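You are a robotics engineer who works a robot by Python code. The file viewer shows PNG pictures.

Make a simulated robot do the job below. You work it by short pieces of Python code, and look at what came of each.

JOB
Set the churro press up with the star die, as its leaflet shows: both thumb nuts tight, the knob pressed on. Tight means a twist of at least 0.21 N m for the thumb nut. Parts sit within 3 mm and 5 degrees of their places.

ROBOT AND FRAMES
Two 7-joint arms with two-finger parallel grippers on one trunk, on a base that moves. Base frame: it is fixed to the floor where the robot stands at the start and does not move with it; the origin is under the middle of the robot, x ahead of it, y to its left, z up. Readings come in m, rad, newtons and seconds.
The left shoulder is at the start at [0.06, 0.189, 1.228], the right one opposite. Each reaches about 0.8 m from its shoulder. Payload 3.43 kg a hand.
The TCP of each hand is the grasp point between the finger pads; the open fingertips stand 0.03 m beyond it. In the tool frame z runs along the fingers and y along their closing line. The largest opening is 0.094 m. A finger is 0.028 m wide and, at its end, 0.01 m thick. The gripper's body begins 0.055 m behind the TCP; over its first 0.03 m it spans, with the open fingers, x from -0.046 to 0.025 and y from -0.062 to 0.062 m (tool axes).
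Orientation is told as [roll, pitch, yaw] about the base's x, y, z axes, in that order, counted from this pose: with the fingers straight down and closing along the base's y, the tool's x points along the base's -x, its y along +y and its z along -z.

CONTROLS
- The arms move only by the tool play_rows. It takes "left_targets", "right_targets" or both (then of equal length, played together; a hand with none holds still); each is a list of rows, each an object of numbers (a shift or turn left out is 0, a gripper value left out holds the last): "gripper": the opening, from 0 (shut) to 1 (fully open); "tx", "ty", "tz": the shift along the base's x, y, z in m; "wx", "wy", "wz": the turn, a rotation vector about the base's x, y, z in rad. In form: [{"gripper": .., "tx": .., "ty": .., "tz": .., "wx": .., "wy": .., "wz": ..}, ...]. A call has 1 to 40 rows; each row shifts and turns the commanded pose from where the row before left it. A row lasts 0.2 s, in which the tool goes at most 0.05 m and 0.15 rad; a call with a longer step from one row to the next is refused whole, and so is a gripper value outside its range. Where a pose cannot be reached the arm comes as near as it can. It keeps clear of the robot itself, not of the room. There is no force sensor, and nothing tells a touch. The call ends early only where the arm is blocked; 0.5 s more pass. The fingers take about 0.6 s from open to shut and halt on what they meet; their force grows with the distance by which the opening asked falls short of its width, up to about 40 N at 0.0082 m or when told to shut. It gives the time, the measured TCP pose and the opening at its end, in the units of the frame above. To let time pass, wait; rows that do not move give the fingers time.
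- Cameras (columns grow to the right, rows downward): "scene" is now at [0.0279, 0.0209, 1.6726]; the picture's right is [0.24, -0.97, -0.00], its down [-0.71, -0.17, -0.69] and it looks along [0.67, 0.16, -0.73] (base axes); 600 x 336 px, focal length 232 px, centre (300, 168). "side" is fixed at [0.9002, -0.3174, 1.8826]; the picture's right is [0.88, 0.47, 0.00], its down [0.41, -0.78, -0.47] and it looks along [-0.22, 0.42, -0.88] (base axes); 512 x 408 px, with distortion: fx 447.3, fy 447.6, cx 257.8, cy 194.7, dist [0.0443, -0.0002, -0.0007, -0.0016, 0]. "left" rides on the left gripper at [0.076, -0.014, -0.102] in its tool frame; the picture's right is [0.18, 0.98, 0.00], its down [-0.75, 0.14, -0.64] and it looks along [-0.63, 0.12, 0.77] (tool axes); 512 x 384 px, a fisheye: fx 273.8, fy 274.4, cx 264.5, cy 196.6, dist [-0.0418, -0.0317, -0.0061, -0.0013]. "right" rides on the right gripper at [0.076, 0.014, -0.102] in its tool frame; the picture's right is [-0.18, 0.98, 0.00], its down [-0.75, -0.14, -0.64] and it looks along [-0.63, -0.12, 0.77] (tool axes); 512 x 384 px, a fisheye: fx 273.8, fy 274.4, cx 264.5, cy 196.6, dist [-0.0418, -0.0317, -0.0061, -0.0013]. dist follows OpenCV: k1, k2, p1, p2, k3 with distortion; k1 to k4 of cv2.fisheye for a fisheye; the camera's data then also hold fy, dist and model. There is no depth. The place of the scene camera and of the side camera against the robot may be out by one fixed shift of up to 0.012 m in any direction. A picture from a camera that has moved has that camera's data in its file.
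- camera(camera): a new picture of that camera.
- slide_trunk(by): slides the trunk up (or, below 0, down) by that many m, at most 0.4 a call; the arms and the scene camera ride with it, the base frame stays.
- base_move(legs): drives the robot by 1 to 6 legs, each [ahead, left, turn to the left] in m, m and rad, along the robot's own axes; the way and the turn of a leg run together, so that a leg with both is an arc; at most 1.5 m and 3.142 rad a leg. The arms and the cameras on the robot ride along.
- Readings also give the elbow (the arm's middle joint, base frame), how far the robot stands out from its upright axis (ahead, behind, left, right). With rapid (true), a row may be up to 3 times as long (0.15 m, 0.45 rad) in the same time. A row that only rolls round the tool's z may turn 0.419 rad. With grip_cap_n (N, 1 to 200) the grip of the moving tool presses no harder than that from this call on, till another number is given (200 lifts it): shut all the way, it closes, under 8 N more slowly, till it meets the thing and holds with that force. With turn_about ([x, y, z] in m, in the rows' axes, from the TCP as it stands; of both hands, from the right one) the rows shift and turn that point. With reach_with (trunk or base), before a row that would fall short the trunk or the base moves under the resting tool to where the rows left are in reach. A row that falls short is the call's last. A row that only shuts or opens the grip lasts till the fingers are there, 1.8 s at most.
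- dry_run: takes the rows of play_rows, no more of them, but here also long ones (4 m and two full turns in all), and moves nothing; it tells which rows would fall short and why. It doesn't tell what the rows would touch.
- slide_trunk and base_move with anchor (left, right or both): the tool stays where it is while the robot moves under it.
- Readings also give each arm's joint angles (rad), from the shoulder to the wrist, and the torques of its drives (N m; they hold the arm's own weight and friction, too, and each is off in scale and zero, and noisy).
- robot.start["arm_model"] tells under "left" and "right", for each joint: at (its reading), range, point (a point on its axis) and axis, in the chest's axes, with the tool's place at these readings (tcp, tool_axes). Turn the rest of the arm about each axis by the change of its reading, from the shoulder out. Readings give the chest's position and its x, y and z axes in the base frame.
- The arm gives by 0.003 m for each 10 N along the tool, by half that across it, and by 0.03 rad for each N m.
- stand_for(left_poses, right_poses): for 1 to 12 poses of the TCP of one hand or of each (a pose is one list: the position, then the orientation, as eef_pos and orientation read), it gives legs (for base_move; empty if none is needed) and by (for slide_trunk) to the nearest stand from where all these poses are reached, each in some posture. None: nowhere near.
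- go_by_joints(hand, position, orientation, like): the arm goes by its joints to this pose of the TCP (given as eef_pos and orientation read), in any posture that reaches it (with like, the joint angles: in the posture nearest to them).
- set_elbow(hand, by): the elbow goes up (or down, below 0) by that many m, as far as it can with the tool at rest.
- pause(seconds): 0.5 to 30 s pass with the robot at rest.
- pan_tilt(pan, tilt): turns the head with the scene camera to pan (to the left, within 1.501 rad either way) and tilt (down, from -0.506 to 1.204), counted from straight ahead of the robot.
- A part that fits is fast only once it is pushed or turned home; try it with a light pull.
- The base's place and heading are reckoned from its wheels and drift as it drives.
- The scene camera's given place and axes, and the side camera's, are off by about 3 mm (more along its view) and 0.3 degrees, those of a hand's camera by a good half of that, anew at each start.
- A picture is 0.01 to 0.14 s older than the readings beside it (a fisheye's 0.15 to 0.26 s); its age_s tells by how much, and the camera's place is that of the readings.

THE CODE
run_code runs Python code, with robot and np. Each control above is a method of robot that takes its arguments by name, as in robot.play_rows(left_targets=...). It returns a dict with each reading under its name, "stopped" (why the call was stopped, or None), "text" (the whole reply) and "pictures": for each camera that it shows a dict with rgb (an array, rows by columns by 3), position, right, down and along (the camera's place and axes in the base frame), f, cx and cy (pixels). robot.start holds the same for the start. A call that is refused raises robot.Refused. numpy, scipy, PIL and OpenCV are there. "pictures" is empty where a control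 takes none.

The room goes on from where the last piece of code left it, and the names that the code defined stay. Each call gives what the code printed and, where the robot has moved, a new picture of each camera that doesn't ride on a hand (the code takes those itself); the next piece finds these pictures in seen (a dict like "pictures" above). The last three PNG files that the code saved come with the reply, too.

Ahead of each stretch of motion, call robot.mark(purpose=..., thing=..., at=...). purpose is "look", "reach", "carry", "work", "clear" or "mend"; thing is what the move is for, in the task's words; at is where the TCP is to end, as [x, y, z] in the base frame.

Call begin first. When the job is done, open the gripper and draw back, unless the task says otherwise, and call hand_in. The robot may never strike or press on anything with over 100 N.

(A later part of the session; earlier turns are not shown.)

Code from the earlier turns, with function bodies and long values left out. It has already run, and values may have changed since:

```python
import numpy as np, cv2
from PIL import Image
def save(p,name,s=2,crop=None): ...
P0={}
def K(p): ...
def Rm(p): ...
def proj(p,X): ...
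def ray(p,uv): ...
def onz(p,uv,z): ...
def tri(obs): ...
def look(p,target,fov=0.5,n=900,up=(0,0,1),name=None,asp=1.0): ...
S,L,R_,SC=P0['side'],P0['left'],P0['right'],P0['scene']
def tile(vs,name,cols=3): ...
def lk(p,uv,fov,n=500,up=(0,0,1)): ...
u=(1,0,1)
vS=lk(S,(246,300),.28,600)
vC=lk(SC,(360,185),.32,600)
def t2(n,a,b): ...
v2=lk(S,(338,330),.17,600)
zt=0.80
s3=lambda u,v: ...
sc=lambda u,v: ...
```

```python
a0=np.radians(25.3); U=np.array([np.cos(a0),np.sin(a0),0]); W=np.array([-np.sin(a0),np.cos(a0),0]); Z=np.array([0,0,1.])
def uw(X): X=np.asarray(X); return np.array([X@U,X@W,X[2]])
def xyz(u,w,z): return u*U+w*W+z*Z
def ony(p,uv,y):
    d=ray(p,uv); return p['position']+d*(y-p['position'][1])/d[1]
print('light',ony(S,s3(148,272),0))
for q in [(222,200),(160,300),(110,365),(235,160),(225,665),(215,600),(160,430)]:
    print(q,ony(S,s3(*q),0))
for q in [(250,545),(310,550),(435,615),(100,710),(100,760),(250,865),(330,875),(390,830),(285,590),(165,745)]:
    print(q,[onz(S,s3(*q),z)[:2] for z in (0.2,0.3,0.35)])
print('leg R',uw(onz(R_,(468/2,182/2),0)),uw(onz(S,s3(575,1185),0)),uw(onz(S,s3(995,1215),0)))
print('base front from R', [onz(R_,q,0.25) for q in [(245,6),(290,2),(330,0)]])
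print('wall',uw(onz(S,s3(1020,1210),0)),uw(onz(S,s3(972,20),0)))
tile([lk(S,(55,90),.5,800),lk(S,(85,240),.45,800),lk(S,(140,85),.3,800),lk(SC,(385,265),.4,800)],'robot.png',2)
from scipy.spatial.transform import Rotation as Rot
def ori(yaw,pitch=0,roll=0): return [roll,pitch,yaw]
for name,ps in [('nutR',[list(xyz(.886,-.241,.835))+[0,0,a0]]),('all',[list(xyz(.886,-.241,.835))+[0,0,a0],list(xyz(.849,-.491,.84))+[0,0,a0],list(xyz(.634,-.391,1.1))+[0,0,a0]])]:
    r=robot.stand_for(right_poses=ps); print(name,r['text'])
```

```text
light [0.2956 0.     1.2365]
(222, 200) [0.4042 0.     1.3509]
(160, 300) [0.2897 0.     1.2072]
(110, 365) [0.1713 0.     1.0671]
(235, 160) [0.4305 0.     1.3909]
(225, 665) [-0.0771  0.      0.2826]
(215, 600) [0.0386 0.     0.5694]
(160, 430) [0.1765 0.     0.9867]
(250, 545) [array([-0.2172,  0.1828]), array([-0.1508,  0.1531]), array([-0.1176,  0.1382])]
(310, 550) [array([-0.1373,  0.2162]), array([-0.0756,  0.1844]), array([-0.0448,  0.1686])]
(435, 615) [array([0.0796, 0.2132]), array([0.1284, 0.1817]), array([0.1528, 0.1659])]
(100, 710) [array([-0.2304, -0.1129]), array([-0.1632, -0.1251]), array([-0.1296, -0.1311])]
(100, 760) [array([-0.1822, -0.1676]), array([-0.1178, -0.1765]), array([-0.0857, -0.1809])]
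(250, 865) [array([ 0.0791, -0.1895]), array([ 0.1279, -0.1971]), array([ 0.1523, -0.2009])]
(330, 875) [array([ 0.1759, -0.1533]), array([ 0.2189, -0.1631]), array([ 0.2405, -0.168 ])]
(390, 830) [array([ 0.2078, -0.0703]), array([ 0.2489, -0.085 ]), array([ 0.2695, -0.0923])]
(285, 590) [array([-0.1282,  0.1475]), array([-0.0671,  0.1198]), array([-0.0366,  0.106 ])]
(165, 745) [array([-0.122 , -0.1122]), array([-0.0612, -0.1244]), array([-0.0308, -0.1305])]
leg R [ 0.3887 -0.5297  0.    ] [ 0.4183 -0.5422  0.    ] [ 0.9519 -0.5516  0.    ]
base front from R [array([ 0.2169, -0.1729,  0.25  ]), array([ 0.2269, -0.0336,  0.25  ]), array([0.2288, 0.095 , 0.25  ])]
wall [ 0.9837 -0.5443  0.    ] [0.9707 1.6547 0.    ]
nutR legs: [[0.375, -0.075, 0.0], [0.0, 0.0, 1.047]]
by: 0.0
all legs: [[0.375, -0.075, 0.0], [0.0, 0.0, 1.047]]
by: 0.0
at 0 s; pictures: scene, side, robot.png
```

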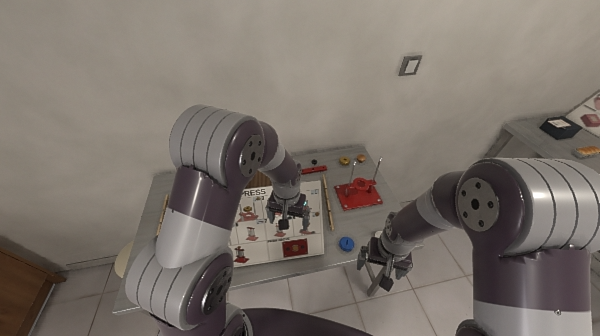

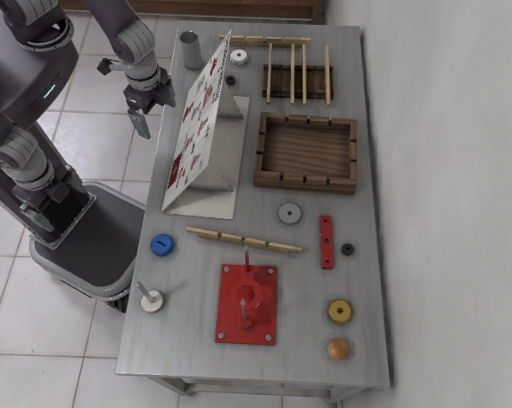

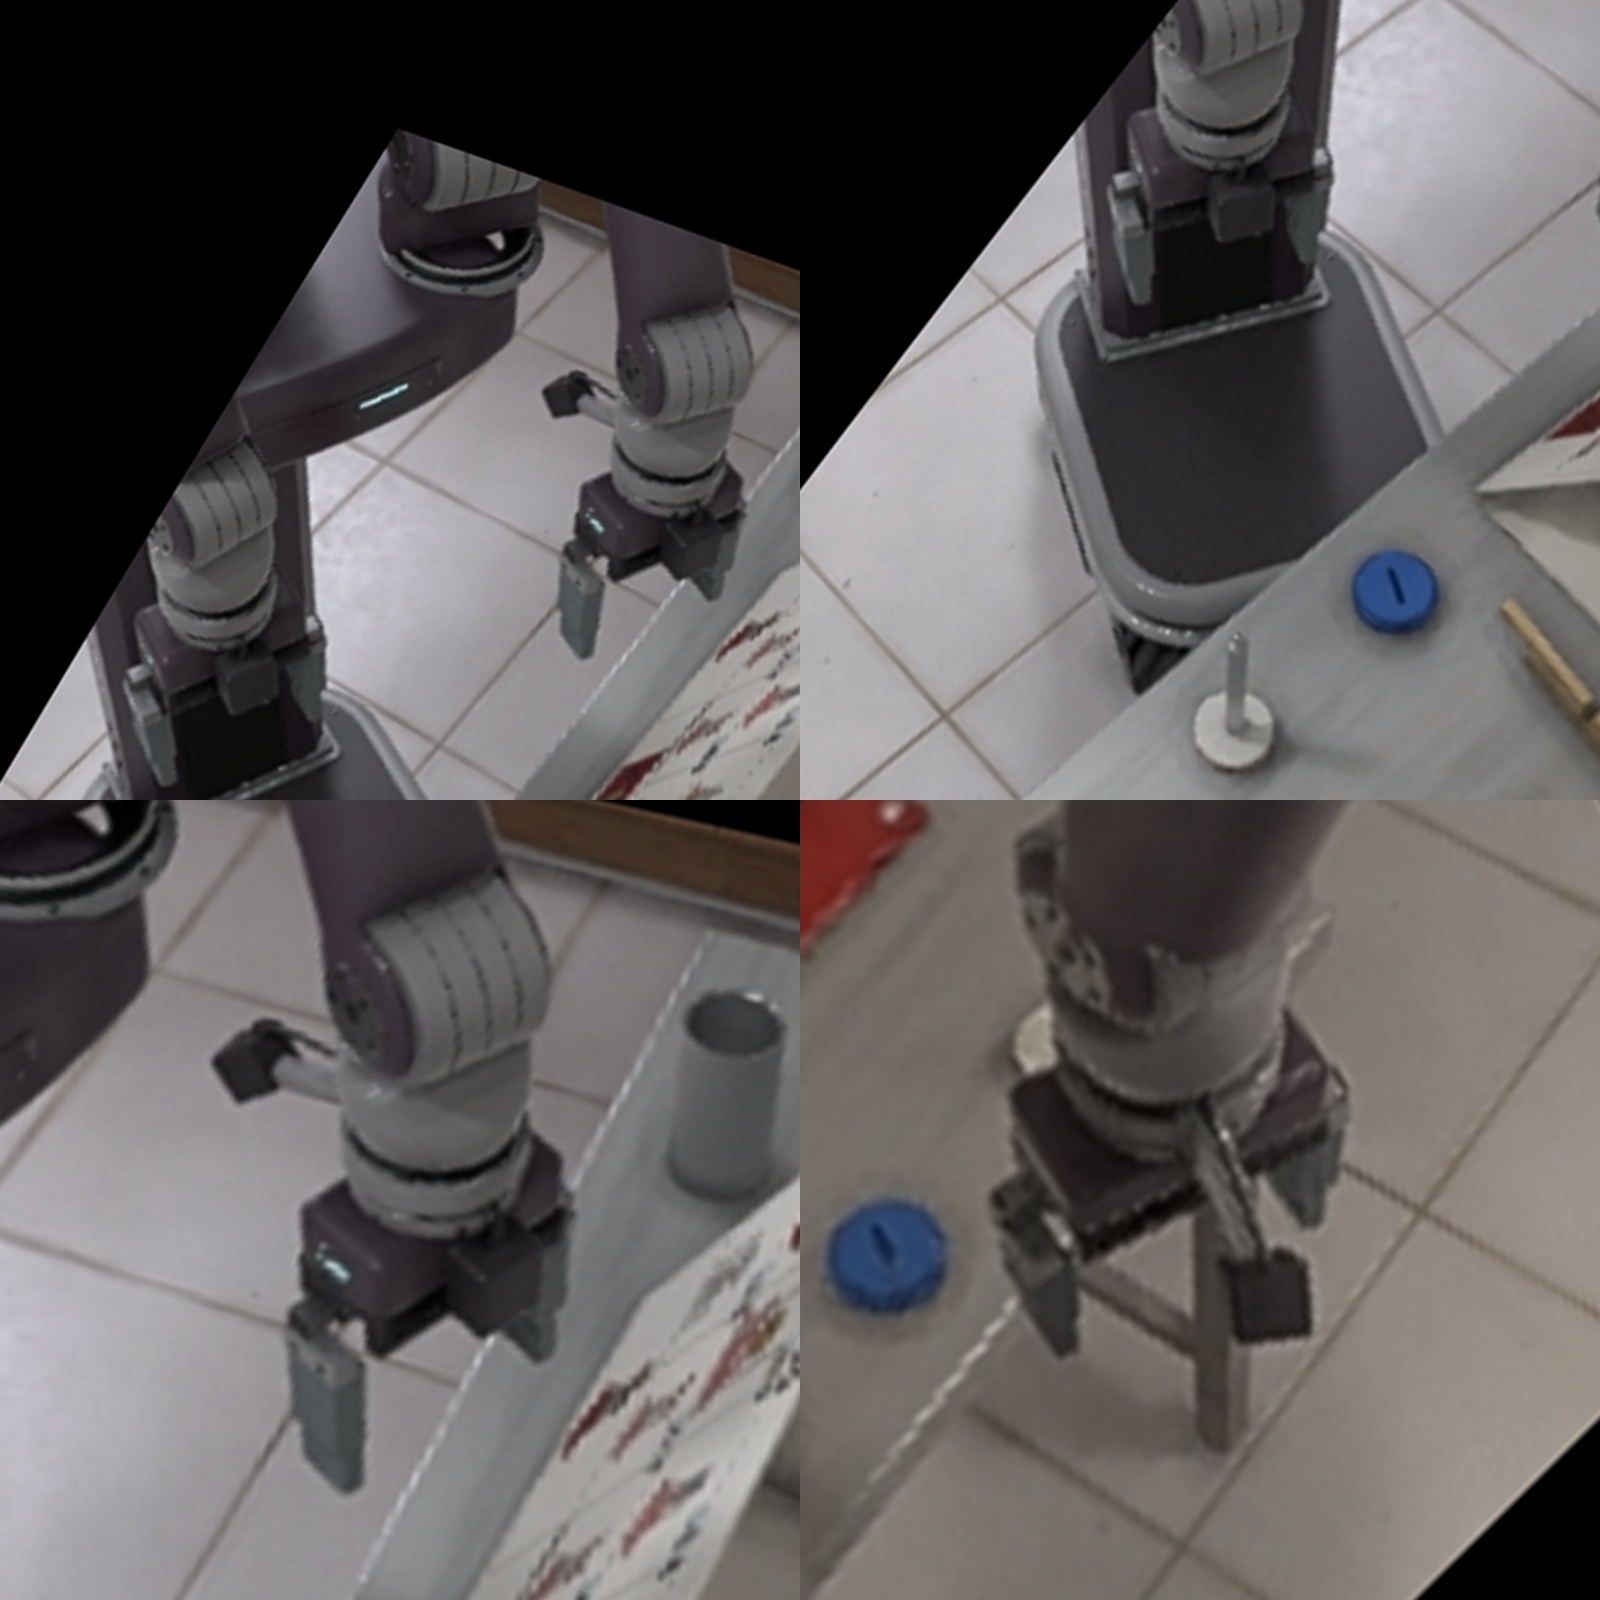

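```python
from scipy.interpolate import CubicSpline, PchipInterpolator
from scipy.optimize import least_squares
from scipy.ndimage import map_coordinates, gaussian_filter
R0=np.diag([-1.,1,-1])
def RT(yaw,lean=0,roll=0): return Rot.from_euler('xyz',[roll,-lean,yaw]).as_matrix()@R0
def Rof(o): return Rot.from_euler('xyz',o).as_matrix()@R0
def eul(R): return Rot.from_matrix(R@R0).as_euler('xyz')
last=robot.start
def meas(h,r=None):
    r=r or last
    return np.array(r[h+'_eef_pos']),Rof(r[h+'_orientation'])
cmd={h:meas(h) for h in ('left','right')}
def path(h,wps,v=0.04,w=0.12,n=None,start=None):
    p0,R0_=start or cmd[h]
    Ps=[p0]+[np.array(x[0],float) for x in wps]; Rs=[R0_]+[x[1] for x in wps]
    rv=np.array([Rot.from_matrix(R@Rs[0].T).as_rotvec() for R in Rs]); Ps=np.array(Ps)
    d=[max(np.linalg.norm(Ps[i+1]-Ps[i])/v,Rot.from_matrix(Rs[i+1]@Rs[i].T).magnitude()/w,1e-3) for i in range(len(wps))]
    t=np.r_[0,np.cumsum(d)]
    f=PchipInterpolator(t,np.c_[Ps,rv])
    N=n or int(np.ceil(t[-1]*1.1+1.5))
    while True:
        k=np.arange(N); sp=np.minimum(1,np.minimum(k+.6,N-k-.4)/2.0); s=np.r_[0,np.cumsum(sp)]/sp.sum()*t[-1]
        q=f(s); P=q[:,:3]; RR=[Rot.from_rotvec(x).as_matrix()@Rs[0] for x in q[:,3:]]
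        dp=np.diff(P,axis=0); dr=np.array([Rot.from_matrix(RR[i+1]@RR[i].T).as_rotvec() for i in range(N)])
        if (np.linalg.norm(dp,axis=1).max()<0.0495 and np.linalg.norm(dr,axis=1).max()<0.148) or n: break
        N+=1
    return [dict(tx=float(a[0]),ty=float(a[1]),tz=float(a[2]),wx=float(b[0]),wy=float(b[1]),wz=float(b[2])) for a,b in zip(dp,dr)]
def apply(pose,rows):
    p,R=pose; p=p.copy()
    for r in rows:
        p=p+[r.get('tx',0),r.get('ty',0),r.get('tz',0)]; R=Rot.from_rotvec([r.get('wx',0),r.get('wy',0),r.get('wz',0)]).as_matrix()@R
    return p,R
def status(h):
    p,R=meas(h); e=Rot.from_matrix(R@cmd[h][1].T).as_rotvec()
    print(h,'t',last['time_s'],'pos',p,'uw',uw(p),'err mm',np.round((p-cmd[h][0])*1e3,1),'rot',np.round(e,4),'gap',last[h+'_finger_gap'],'\n  q',last[h+'_joint angles'],'tq',last[h+'_joint torques'],'stopped',last['stopped'])
def play(quiet=False,**kw):
    global last
    args={}
    hs=[h for h in ('left','right') if h in kw]
    for k,v in kw.items(): args[k+'_targets' if k in hs else k]=v
    last=robot.play_rows(**args)
    for h in hs:
        cmd[h]=apply(cmd[h],kw[h])
        if not quiet: status(h)
    if last['stopped']: print(last['text'])
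    return last
def dry(**kw):
    r=robot.dry_run(**{k+'_targets':v for k,v in kw.items()}); print(r['text']); return r
def grip(rows,g0,g1,a=0,b=None):
    b=b or len(rows)
    for i in range(a,b): rows[i]['gripper']=float(np.clip((g0+(g1-g0)*(i-a+1)/(b-a))/0.094,0,1))
    return rows
PICS={}
def snap(c,name):
    global last
    r=robot.camera(camera=c); p=r['pictures'][c]
    if c in ('left','right'): p['tcp']=meas(c,r) if c+'_eef_pos' in r else meas(c)
    PICS[name]=p; return p
# arm model
AM=robot.start['arm_model']
def fk(h,q):
    m=AM[h]; T=np.eye(4); pts=[]
    for i in range(7):
        a=np.array(m['axis'][i]); a=a/np.linalg.norm(a); c=np.array(m['point'][i])
        pts.append(T[:3,:3]@c+T[:3,3])
        Ri=Rot.from_rotvec(a*(q[i]-m['at'][i])).as_matrix(); Ti=np.eye(4); Ti[:3,:3]=Ri; Ti[:3,3]=c-Ri@c
        T=T@Ti
    return T[:3,:3]@np.array(m['tcp'])+T[:3,3],T[:3,:3]@np.array(m['tool_axes']).T,np.array(pts)
def ik(h,p,R,stand,q0=None):
    x,y,th,zc=stand; C=Rot.from_euler('z',th).as_matrix(); o=np.array([x,y,zc])
    pl=C.T@(p-o); Rl=C.T@R; rg=np.array(AM[h]['range']); q0=np.array(q0 if q0 is not None else AM[h]['at'])
    def f(q):
        a,b,_=fk(h,q); return np.r_[(a-pl)*10,Rot.from_matrix(b@Rl.T).as_rotvec()*2,0.01*(q[2]-0.4)]
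    s=least_squares(f,np.clip(q0,rg[:,0]+.011,rg[:,1]-.011),bounds=(rg[:,0]+.01,rg[:,1]-.01))
    return s.x,np.linalg.norm(s.fun[:6])/10,fk(h,s.x)[2]@C.T+o
D=np.radians
Rb=RT(D(60),D(15))
bar_top=np.array([0.219,0.521,0.912])
pre=bar_top+[0,0,.008]-Rb[:,2]*0.09
rows=path('left',[(np.array([.30,.33,1.08]),RT(D(33),D(8))),(pre,Rb)])
print(len(rows)); dry(left=rows)
for nm,st in [('S2',(*xyz(.224,-.113,0)[:2],a0-D(10),1.227)),('S3',(*xyz(.278,-.19,0)[:2],a0+D(10),1.227))]:
    print(nm,st)
    for n,h,p,R in [('diepick','right',xyz(.85,-.403,.84),RT(a0-D(8),D(35))),('dieplace','right',xyz(.628,-.391,.91),RT(a0,D(35))),('barrel','left',xyz(.634,-.391,1.04),RT(a0-D(55),D(15))),('plunger','right',xyz(.41,-.40,.955),RT(a0-D(0),0)),('plunger in','right',xyz(.634,-.391,1.17),RT(a0,0)),('cap','right',xyz(.736,-.149,.84),RT(a0+D(20),0)),('cap in','right',xyz(.634,-.391,1.10),RT(a0+D(20),0)),('bar','right',xyz(.833,-.222,.835),RT(a0+D(90),0)),('nutR','right',xyz(.886,-.241,.835),RT(a0,0)),('nutL','left',xyz(.545,.308,.835),RT(a0+D(60),0)),('nutL on','left',xyz(.634,-.335,1.07),RT(a0,0)),('knob','right',xyz(.849,-.491,.845),RT(a0,0))]:
        q,e,pts=ik(h,p,R,st); print('  ',n,np.round(q,2),round(e,4),'elbow',uw(pts[3]),'wrist',uw(pts[5]))
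```

```text
13
every row is in reach
S2 (np.float64(0.2508059296867671), np.float64(-0.006433166712936866), np.float64(0.26703537555513246), 1.227)
   diepick [-0.02  1.32  0.4   0.8  -2.31 -0.01  2.29] 0.0 elbow [ 0.5505 -0.3574  1.2079] wrist [ 0.7336 -0.3866  1.0079]
   dieplace [ 0.13  0.85  0.4   2.05 -0.25 -0.76 -0.07] 0.0 elbow [ 0.5163 -0.393   1.3505] wrist [ 0.5104 -0.391   1.0779]
   barrel [-0.78  0.75  0.4   1.08  0.    0.65 -0.  ] 0.0 elbow [ 0.4682 -0.1558  1.3768] wrist [ 0.6035 -0.3476  1.238 ]
   plunger [ 0.34  0.54  0.4   2.5   0.   -0.3  -0.51] 0.0 elbow [ 0.4496 -0.4225  1.4289] wrist [ 0.41 -0.4   1.16]
   plunger in [ 0.03  0.33  0.13  1.73 -0.    0.95 -0.21] 0.0 elbow [ 0.399  -0.3411  1.504 ] wrist [ 0.634 -0.391  1.375]
   cap [-0.49  1.28  0.4   0.73  0.    0.73 -0.03] 0.0 elbow [ 0.5396 -0.2136  1.2228] wrist [ 0.736 -0.149  1.045]
   cap in [ 0.03  0.32  0.4   1.65 -0.    0.77 -0.56] 0.0 elbow [ 0.4253 -0.3467  1.4748] wrist [ 0.634 -0.391  1.305]
   bar [-0.32  1.81 -0.22  0.52  0.    0.95 -1.42] 0.0204 elbow [ 0.5576 -0.2631  1.1522] wrist [ 0.8045 -0.2262  1.0424]
   nutR [-0.28  1.87 -0.22  0.35  0.    0.95  0.11] 0.0536 elbow [ 0.5538 -0.2766  1.132 ] wrist [ 0.8118 -0.2489  1.0484]
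   nutL [ 0.99  0.99  0.4   1.73 -0.04  0.03  0.27] 0.0 elbow [0.5163 0.2778 1.3095] wrist [0.5451 0.3079 1.04  ]
   nutL on [-0.72  0.98 -0.19  1.4   0.    0.95  0.89] 0.0006 elbow [ 0.4827 -0.1469  1.4033] wrist [ 0.6334 -0.3344  1.2748]
   knob [ 0.12  1.83 -0.22  0.43 -0.    0.95 -0.29] 0.0422 elbow [ 0.5461 -0.3993  1.1459] wrist [ 0.7922 -0.4738  1.055 ]
S3 (np.float64(0.33253294284926294), np.float64(-0.05297019841390839), np.float64(0.6161012259539983), 1.227)
   diepick [ 0.23  1.11  0.4   1.53  0.1  -0.51 -0.02] 0.0 elbow [ 0.6706 -0.3832  1.2732] wrist [ 0.7336 -0.3866  1.0079]
   dieplace [ 0.35  1.01  0.4   2.46 -0.1  -1.32 -0.12] 0.0 elbow [ 0.6602 -0.4178  1.3042] wrist [ 0.5104 -0.391   1.0779]
   barrel [-1.04  0.64  0.4   1.32  0.05  0.52 -0.13] 0.0 elbow [ 0.464  -0.1838  1.4056] wrist [ 0.6035 -0.3476  1.238 ]
   plunger [ 0.86  0.32  1.02  2.56  0.   -0.75 -0.69] 0.0 elbow [ 0.5318 -0.5006  1.3823] wrist [ 0.41 -0.4   1.16]
   plunger in [ 0.27 -0.17  0.4   2.08 -0.    0.84 -0.09] 0.0 elbow [ 0.4111 -0.37    1.5306] wrist [ 0.634 -0.391  1.375]
   cap [-0.36  1.07  0.4   1.32  0.    0.35  0.18] 0.0 elbow [ 0.6271 -0.2132  1.2866] wrist [ 0.736 -0.149  1.045]
   cap in [ 0.27  0.01  0.4   2.19 -0.    0.55 -0.44] 0.0 elbow [ 0.4645 -0.3751  1.518 ] wrist [ 0.634 -0.391  1.305]
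   bar [-0.13  1.21  0.4   0.94  0.    0.6  -1.27] 0.0 elbow [ 0.6604 -0.2755  1.2442] wrist [ 0.833 -0.222  1.04 ]
   nutR [-0.06  1.39  0.4   0.49  0.    0.87  0.24] 0.0 elbow [ 0.6635 -0.2947  1.1883] wrist [ 0.886 -0.241  1.04 ]
   nutL [ 0.72  1.03  0.4   1.51 -0.    0.2   0.16] 0.0 elbow [0.4892 0.2386 1.2977] wrist [0.5451 0.3079 1.04  ]
   nutL on [-0.97  0.6   0.4   1.24  0.    0.9   0.8 ] 0.0 elbow [ 0.471  -0.1675  1.4155] wrist [ 0.6339 -0.3351  1.275 ]
   knob [ 0.43  1.2   0.4   0.89 -0.    0.65 -0.25] 0.0 elbow [ 0.6642 -0.443   1.2446] wrist [ 0.849 -0.491  1.05 ]
at 0 s; pictures: scene, side
```

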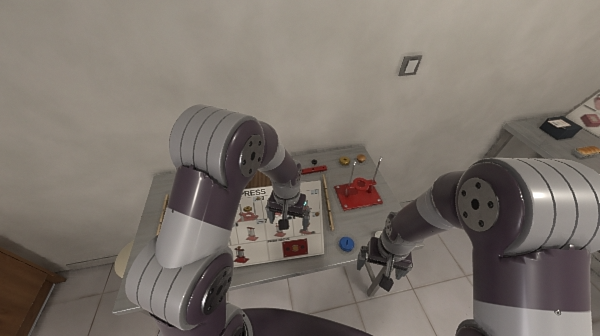

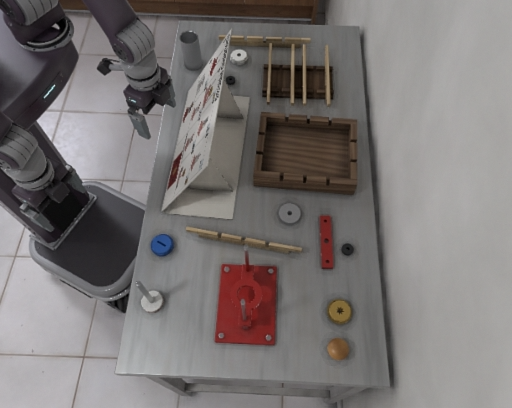

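```python
robot.mark(purpose="reach",thing="barrel",at=list(bar_top+[0,0,.008]))
play(left=rows)
p=snap('left','b1'); save(p,'l.png',2)
```

```text
left t 3.8 pos [0.2085 0.5002 1.0084] uw [0.4023 0.3631 1.0084] err mm [ 1.1 -0.6  1.5] rot [ 0.0009 -0.0028  0.0013] gap 0.0939 
  q [1.143, 0.143, 0.794, 1.876, 0.379, 0.073, -0.469] tq [-0.28, -8.8, -7.87, -2.79, -0.04, -0.33, 0.01] stopped None
at 4 s; pictures: scene, side, l.png
```

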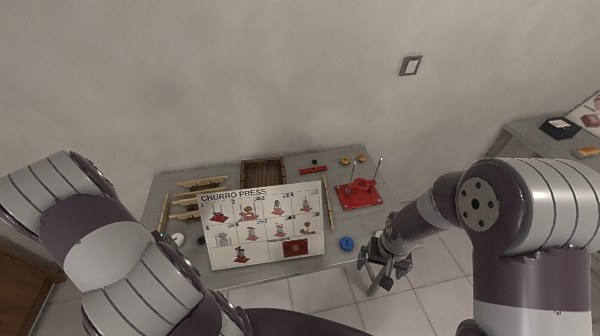

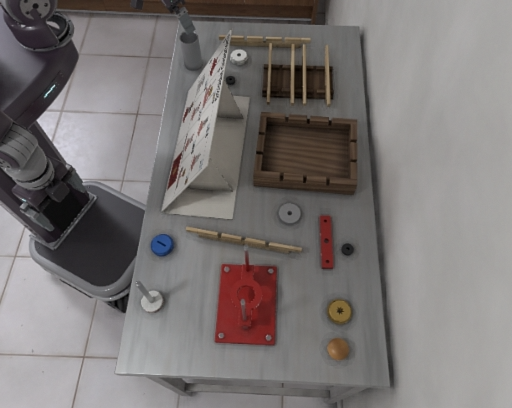

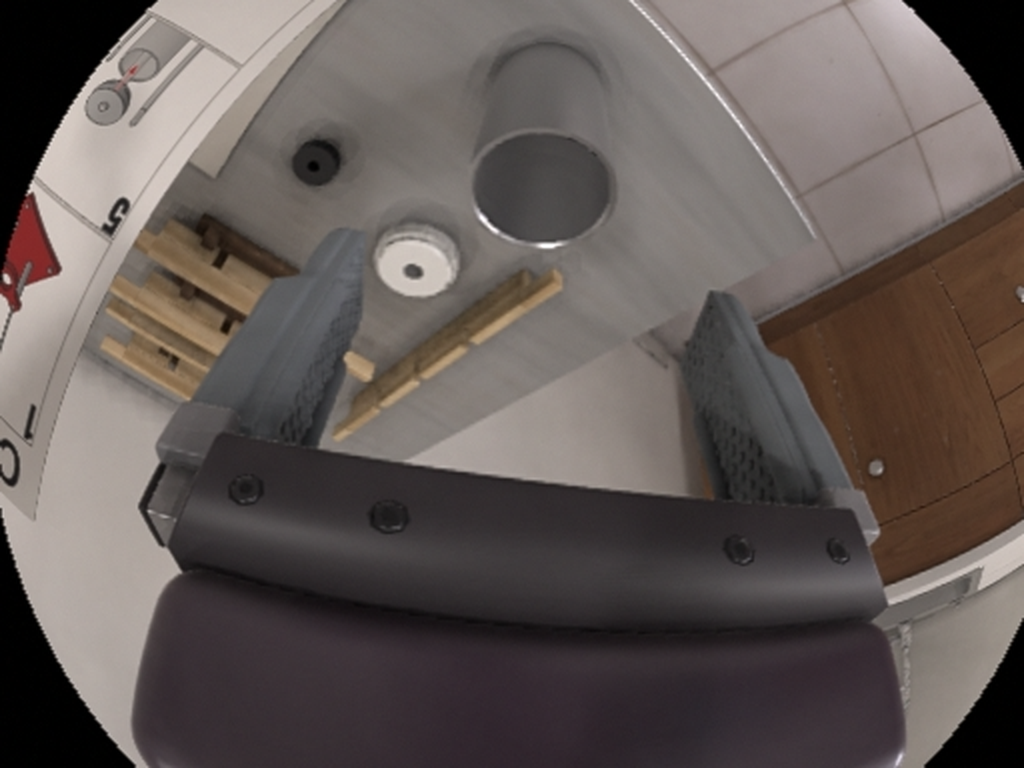

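```python
h2=lambda u,v:(u/2-.25,v/2-.25)
B1=PICS['b1']; SC1=seen['scene']; S1=seen['side']
def circ(c,r,a=(0,360),n=72,R=None):
    t=np.radians(np.linspace(a[0],a[1],n)); X=np.c_[r*np.cos(t),r*np.sin(t),0*t]
    if R is not None: X=X@R.T
    return X+np.asarray(c)
def over(v,curves,cols=None):
    v=dict(v); im=v['rgb'].copy(); C=[(0,255,0),(0,255,255),(255,0,255),(255,255,0),(255,128,0),(0,128,255)]
    for i,X in enumerate(curves):
        for q in proj(v,np.atleast_2d(X)):
            if np.all(np.abs(q)<5000): cv2.circle(im,(int(round(q[0]*16)),int(round(q[1]*16))),14,C[(cols[i] if cols else i)%6],-1,cv2.LINE_AA,4)
    v['rgb']=im; return v
def stretch(v,lo=1,hi=99.5,g=1.0):
    v=dict(v); a=v['rgb'].astype(float); l,h=np.percentile(a,lo),np.percentile(a,hi); v['rgb']=(np.clip((a-l)/(h-l),0,1)**g*255).astype(np.uint8); return v
def zoom(p,X,size,n=750,up=(0,0,1)):
    return look(p,X,2*np.arctan(size/2/np.linalg.norm(np.asarray(X)-p['position'])),n,up=up)
feat={'blue':[(S,s3(484,731)),(L,h2(247,226)),(R_,h2(670,342))],
'ptip':[(S,s3(413,850)),(L,h2(61,379))],
'white':[(S,s3(717,163)),(B1,h2(413,270)),(L,(497,119))],
'nutL':[(S,s3(692,238)),(B1,h2(313,165))],
'lc':[(S,s3(486,632)),(L,h2(352,153)),(R_,h2(768,250))],
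'ltl':[(S,s3(694,88)),(B1,h2(35,519))],
'lbase':[(S,s3(750,292)),(B1,h2(216,179))],
'tc':[(S,s3(537,62)),(B1,h2(817,239))],
'div':[(S,s3(657,110)),(B1,h2(560,280))]}
for k,o in feat.items():
    X,r=tri(o); print(k,X,uw(X),r)
vb=zoom(B1,[.219,.521,.86],0.16,900)
tile([stretch(vb),zoom(B1,[.35,.56,.81],0.16,900)],'z.png',2)
save(SC1,'sc.png',6,(150,140,400,290))
```

```text
blue [ 0.4811 -0.056   0.8203] [ 0.411  -0.2562  0.8203] [array([-0.7,  0.6]), array([0.2, 1. ]), array([ 0.9, -0.6])]
ptip [ 0.5418 -0.1859  0.9565] [ 0.4104 -0.3996  0.9565] [array([-0.1,  0. ]), array([0.1, 0.1])]
white [0.3327 0.6046 0.819 ] [0.5591 0.4045 0.819 ] [array([-2. ,  0.8]), array([4.5, 0.2]), array([-0.4,  4.8])]
nutL [0.3621 0.5069 0.8135] [0.544  0.3035 0.8135] [array([-0.7,  0.8]), array([0.1, 2.5])]
lc [0.4233 0.0255 0.8053] [ 0.3936 -0.1579  0.8053] [array([-1.2,  1. ]), array([1.1, 1.3]), array([ 1.4, -0.3])]
ltl [0.407  0.4637 1.064 ] [0.5661 0.2453 1.064 ] [array([ 0. , -0.1]), array([-0.1, -0.3])]
lbase [0.4448 0.4822 0.8016] [0.6082 0.2458 0.8016] [array([-0.5,  0.6]), array([0. , 1.5])]
tc [0.0577 0.6796 0.783 ] [0.3426 0.5897 0.783 ] [array([-0.1,  0.4]), array([0.1, 0.8])]
div [0.2462 0.6379 0.8269] [0.4952 0.4714 0.8269] [array([-0.3,  0.7]), array([0.4, 1.8])]
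at 4 s; pictures: z.png, sc.png
```

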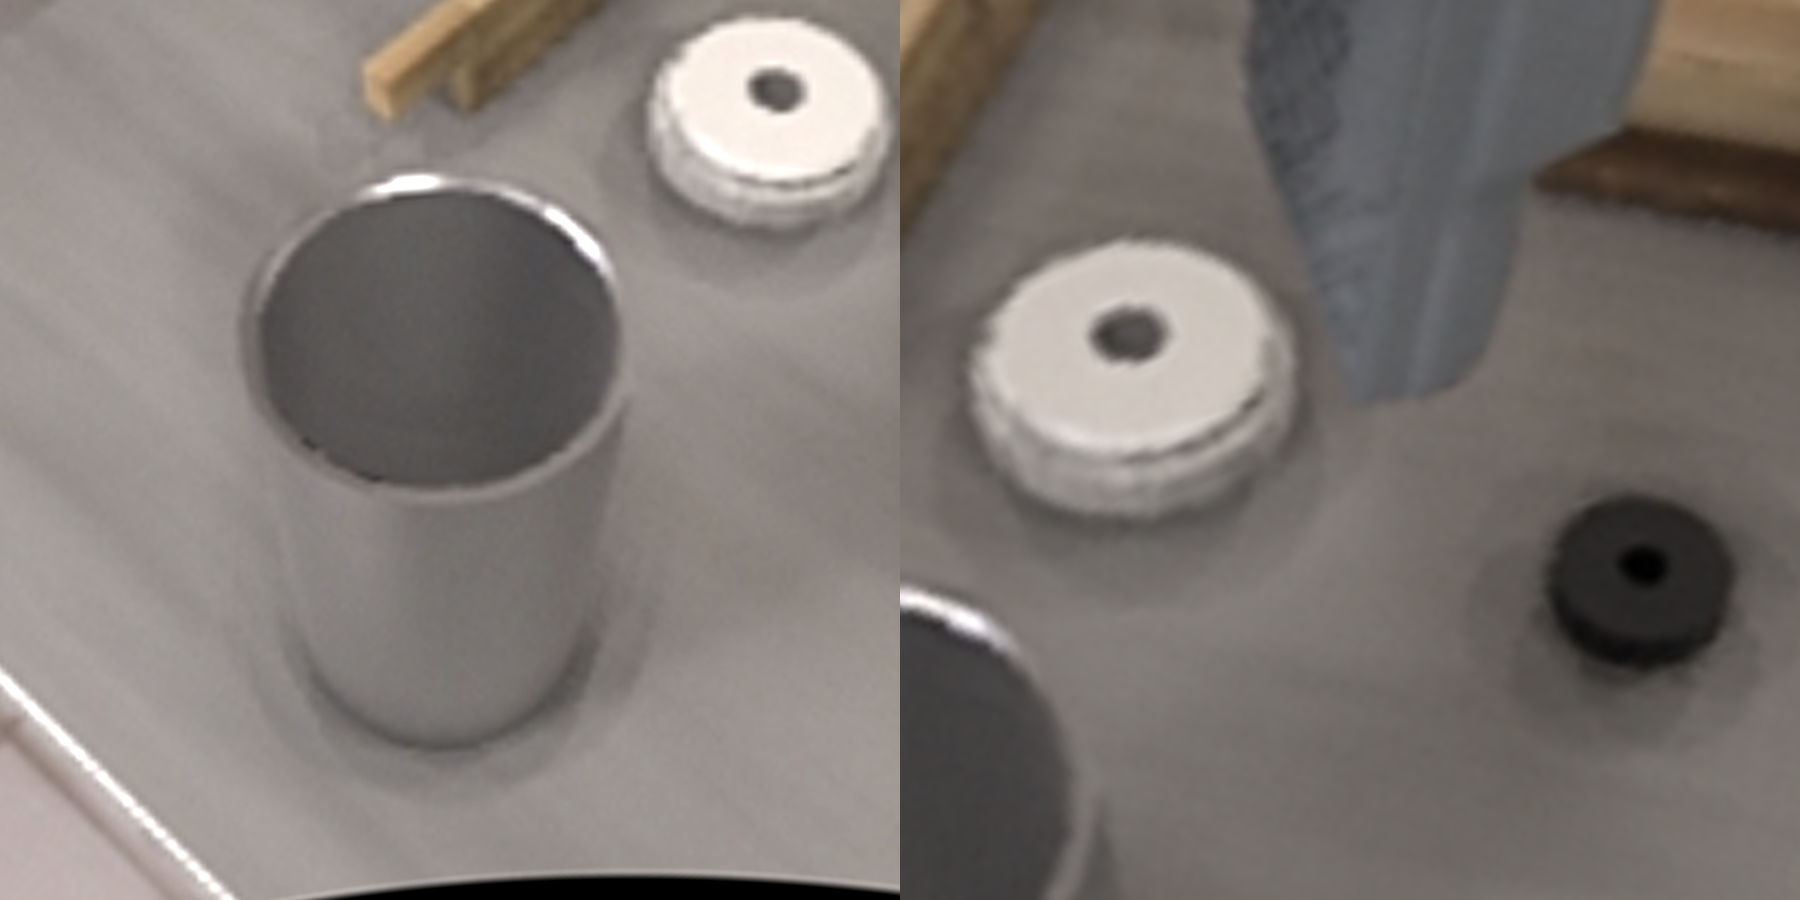

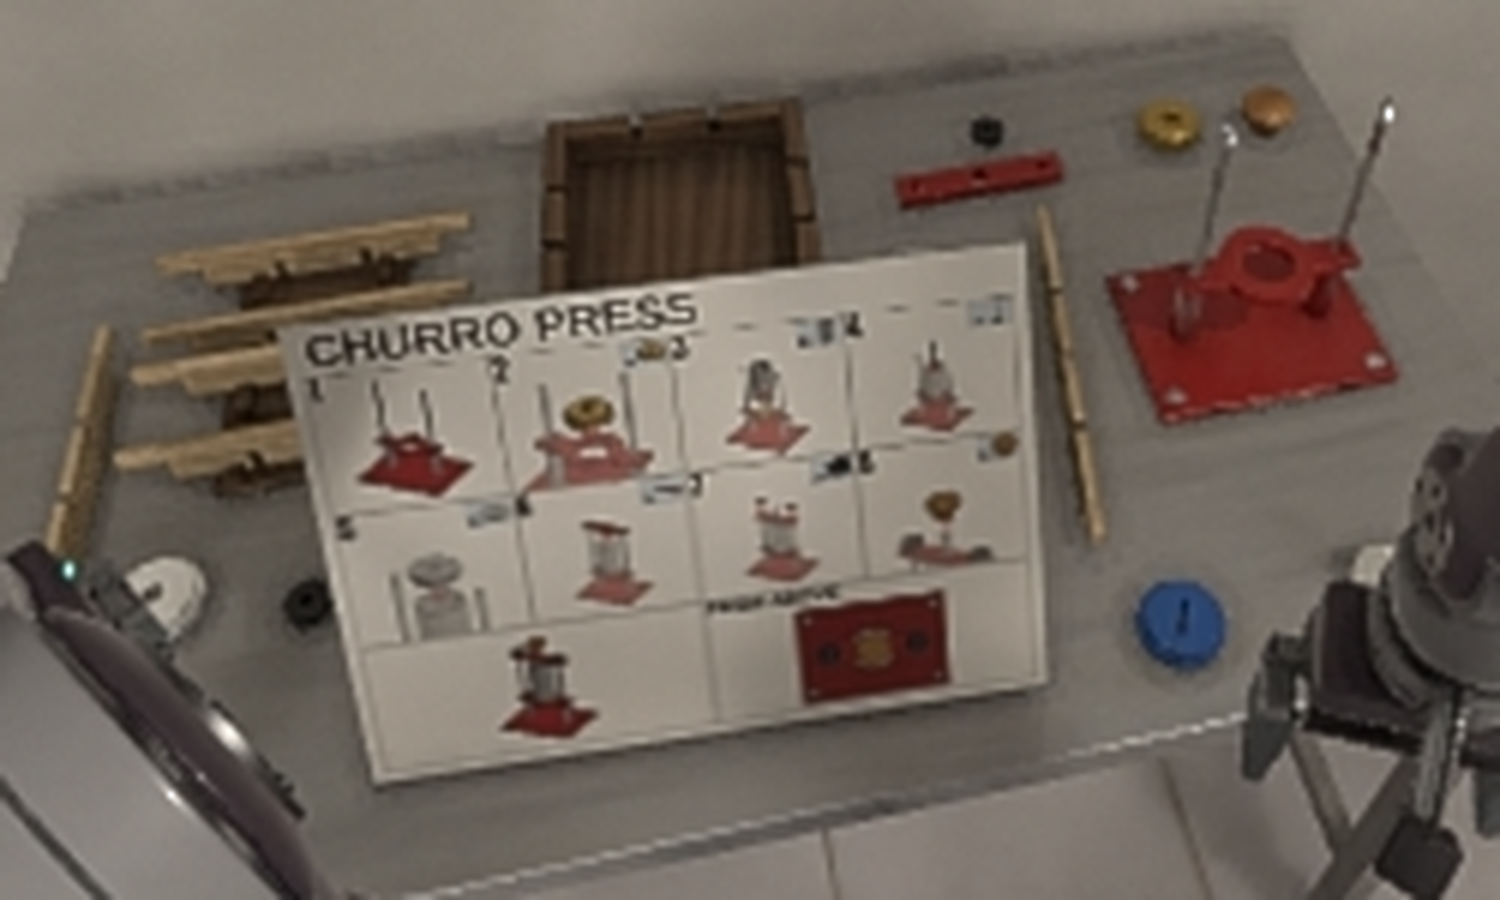

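```python
def edges(p,X,k=3,pol=0,ch=None,sig=0.6):
    # X: curve (N,3). returns measured edge points, normals, strength. pol>0: brighter along normal
    uv=proj(p,X); t=np.gradient(uv,axis=0); t/=np.linalg.norm(t,axis=1)[:,None]+1e-9; n=np.c_[t[:,1],-t[:,0]]
    s=np.arange(-k-.25,k+.26,0.125)
    q=uv[:,None]+s[None,:,None]*n[:,None]
    im=p['rgb'].astype(float)
    chans=[im@np.array(ch,float)] if ch is not None else ([im.mean(2)] if pol else [im[...,i] for i in range(3)])
    G=[]
    for c in chans:
        c=gaussian_filter(c,sig)
        pr=sum(map_coordinates(c,[q[...,1]+o*t[:,None,1],q[...,0]+o*t[:,None,0]],order=3,mode='nearest') for o in (-.7,0,.7))/3
        G.append(np.gradient(pr,s,axis=1))
    g=np.maximum(G[0]*pol,0) if pol else np.sqrt(sum(x**2 for x in G))
    i=g.argmax(1); ok=(i>0)&(i<len(s)-1)
    return uv+s[i][:,None]*n,n,g.max(1)*ok
def efit(model,x0,ks=(4,2.5,1.5),thr=3,prior=None,verbose=True):
    # model(x)-> list of (pic,curve,pol[,ch])
    x=np.array(x0,float)
    for k in ks:
        E=[edges(m[0],m[1],k,*m[2:]) for m in model(x)]
        def f(y):
            r=[(((proj(m[0],m[1])-e[0])*e[1]).sum(1))*np.where(e[2]>thr,np.minimum(1,np.sqrt(e[2]/(3*thr))),0) for m,e in zip(model(y),E)]
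            if prior is not None: r.append(np.atleast_1d(prior(y)))
            return np.concatenate(r)
        s=least_squares(f,x,loss='soft_l1',f_scale=0.3,x_scale=1e-3); x=s.x
    if verbose:
        nz=s.fun[s.fun!=0]; sd=np.sqrt(np.diag(np.linalg.pinv(s.jac.T@s.jac)))*nz.std()
        print('fit',np.round(x,5),'rms px',round(nz.std(),2),'n',len(nz),'sd mm',np.round(sd*1e3,2))
    return x
def facing(p,c,half=80):
    d=p['position']-np.asarray(c); a=np.degrees(np.arctan2(d[1],d[0])); return (a-half,a+half)
def cres(v,pts,c,r):
    X=np.atleast_2d(onz(v,pts,c[2])); return np.hypot(*(X[:,:2]-c[:2]).T)-r
for zb in (0.798,0.802,0.806):
    def f(x):
        return np.r_[cres(vb,[(258,335),(620,340),(435,192),(440,490),(310,442),(560,445)],x[:3],x[3]),cres(vb,[(238,335),(430,172),(440,507)],x[:3],x[4]),cres(vb,[(435,748),(345,715),(530,718)],np.r_[x[:2],zb],x[4])]*1e3
    s=least_squares(f,[.22,.52,.91,.023,.026]); print(zb,s.x,np.round(s.fun,1))
x=s.x
vs=zoom(S1,[.219,.521,.86],0.2,900)
cs=[circ(x[:3],x[3]),circ(x[:3],x[4]),circ(np.r_[x[:2],zb],x[4])]
tile([over(stretch(vb),cs),over(vs,cs)],'z.png',2)
```

```text
0.798 [0.2149 0.5159 0.9082 0.0261 0.0293] [ 0.2  0.6 -0.6  0.2 -0.2 -0.3 -0.   0.2 -0.3 -0.2  0.4 -0.1]
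0.802 [0.2143 0.5144 0.9106 0.0257 0.0289] [ 0.2  0.6 -0.6  0.2 -0.2 -0.3 -0.   0.2 -0.3 -0.2  0.4 -0.1]
0.806 [0.2137 0.5129 0.9131 0.0254 0.0285] [ 0.2  0.6 -0.6  0.2 -0.2 -0.3 -0.   0.2 -0.3 -0.2  0.4 -0.1]
at 4 s; pictures: z.png
```

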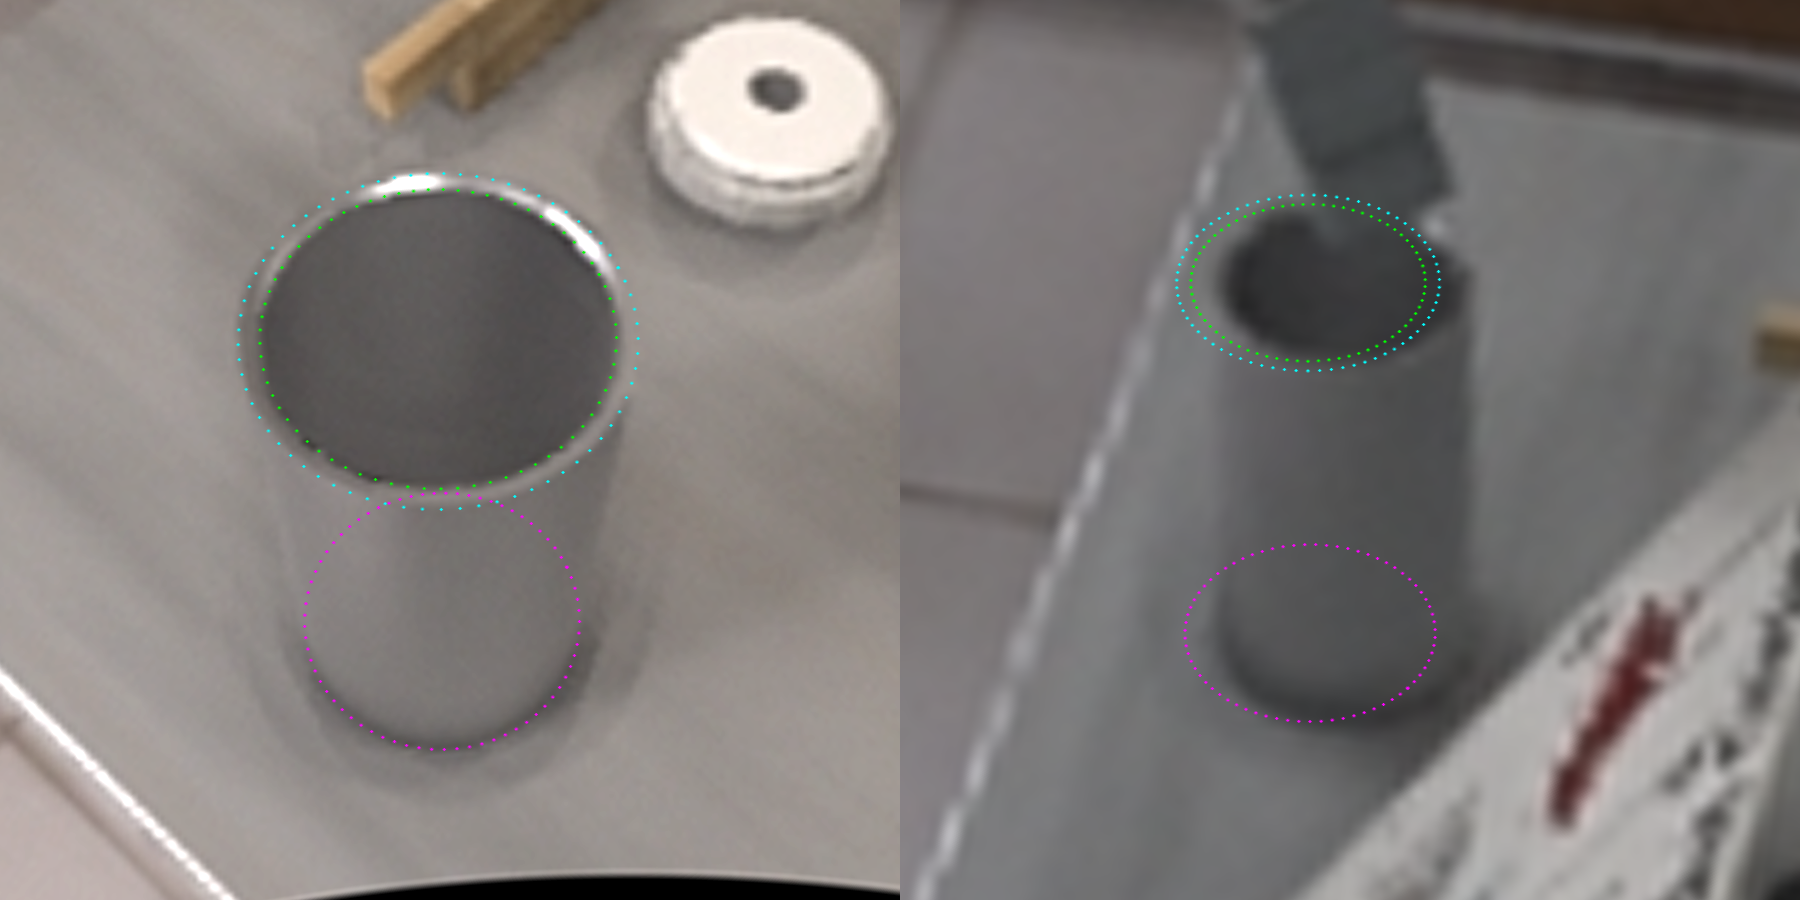

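```python
bt=np.array([0.2143,0.5144,0.9106])
g=bt-np.r_[Rb[:2,2]*0.015,0]+[0,0,.005]-[0.0005,-0.0003,0.001]
robot.mark(purpose="reach",thing="barrel",at=list(g))
rows=grip(path('left',[(g,Rb)],v=0.025),0.094,0.076)
play(left=rows)
B2=snap('left','b2'); save(B2,'l.png',2)
def mb(x):
    out=[]
    for p in (B1,B2):
        out.append((p,circ(x[:3],x[3],facing(p,x[:3],60),30),0))
        out.append((p,circ(np.r_[x[:2],x[5]],x[4],facing(p,x[:3],50),30),0))
    return out
x=np.array([*bt,.0257,.0289,.802])
cs=[circ(x[:3],x[3]),circ(x[:3],x[4]),circ(np.r_[x[:2],x[5]],x[4])]
vb2=zoom(B2,[.214,.514,.88],0.16,900)
tile([stretch(vb2),over(stretch(vb2),cs)],'z.png',2)
```

```text
left t 5.5 pos [0.2124 0.5104 0.9152] uw [0.4102 0.3707 0.9152] err mm [ 0.5 -0.9  0.6] rot [-0.0046  0.0016  0.0045] gap 0.076 
  q [1.147, 0.178, 1.312, 1.349, 0.527, 0.054, -0.618] tq [-0.17, -9.66, -7.74, -2.82, 0.04, -0.27, -0.04] stopped None
at 5 s; pictures: scene, side, l.png, z.png
```

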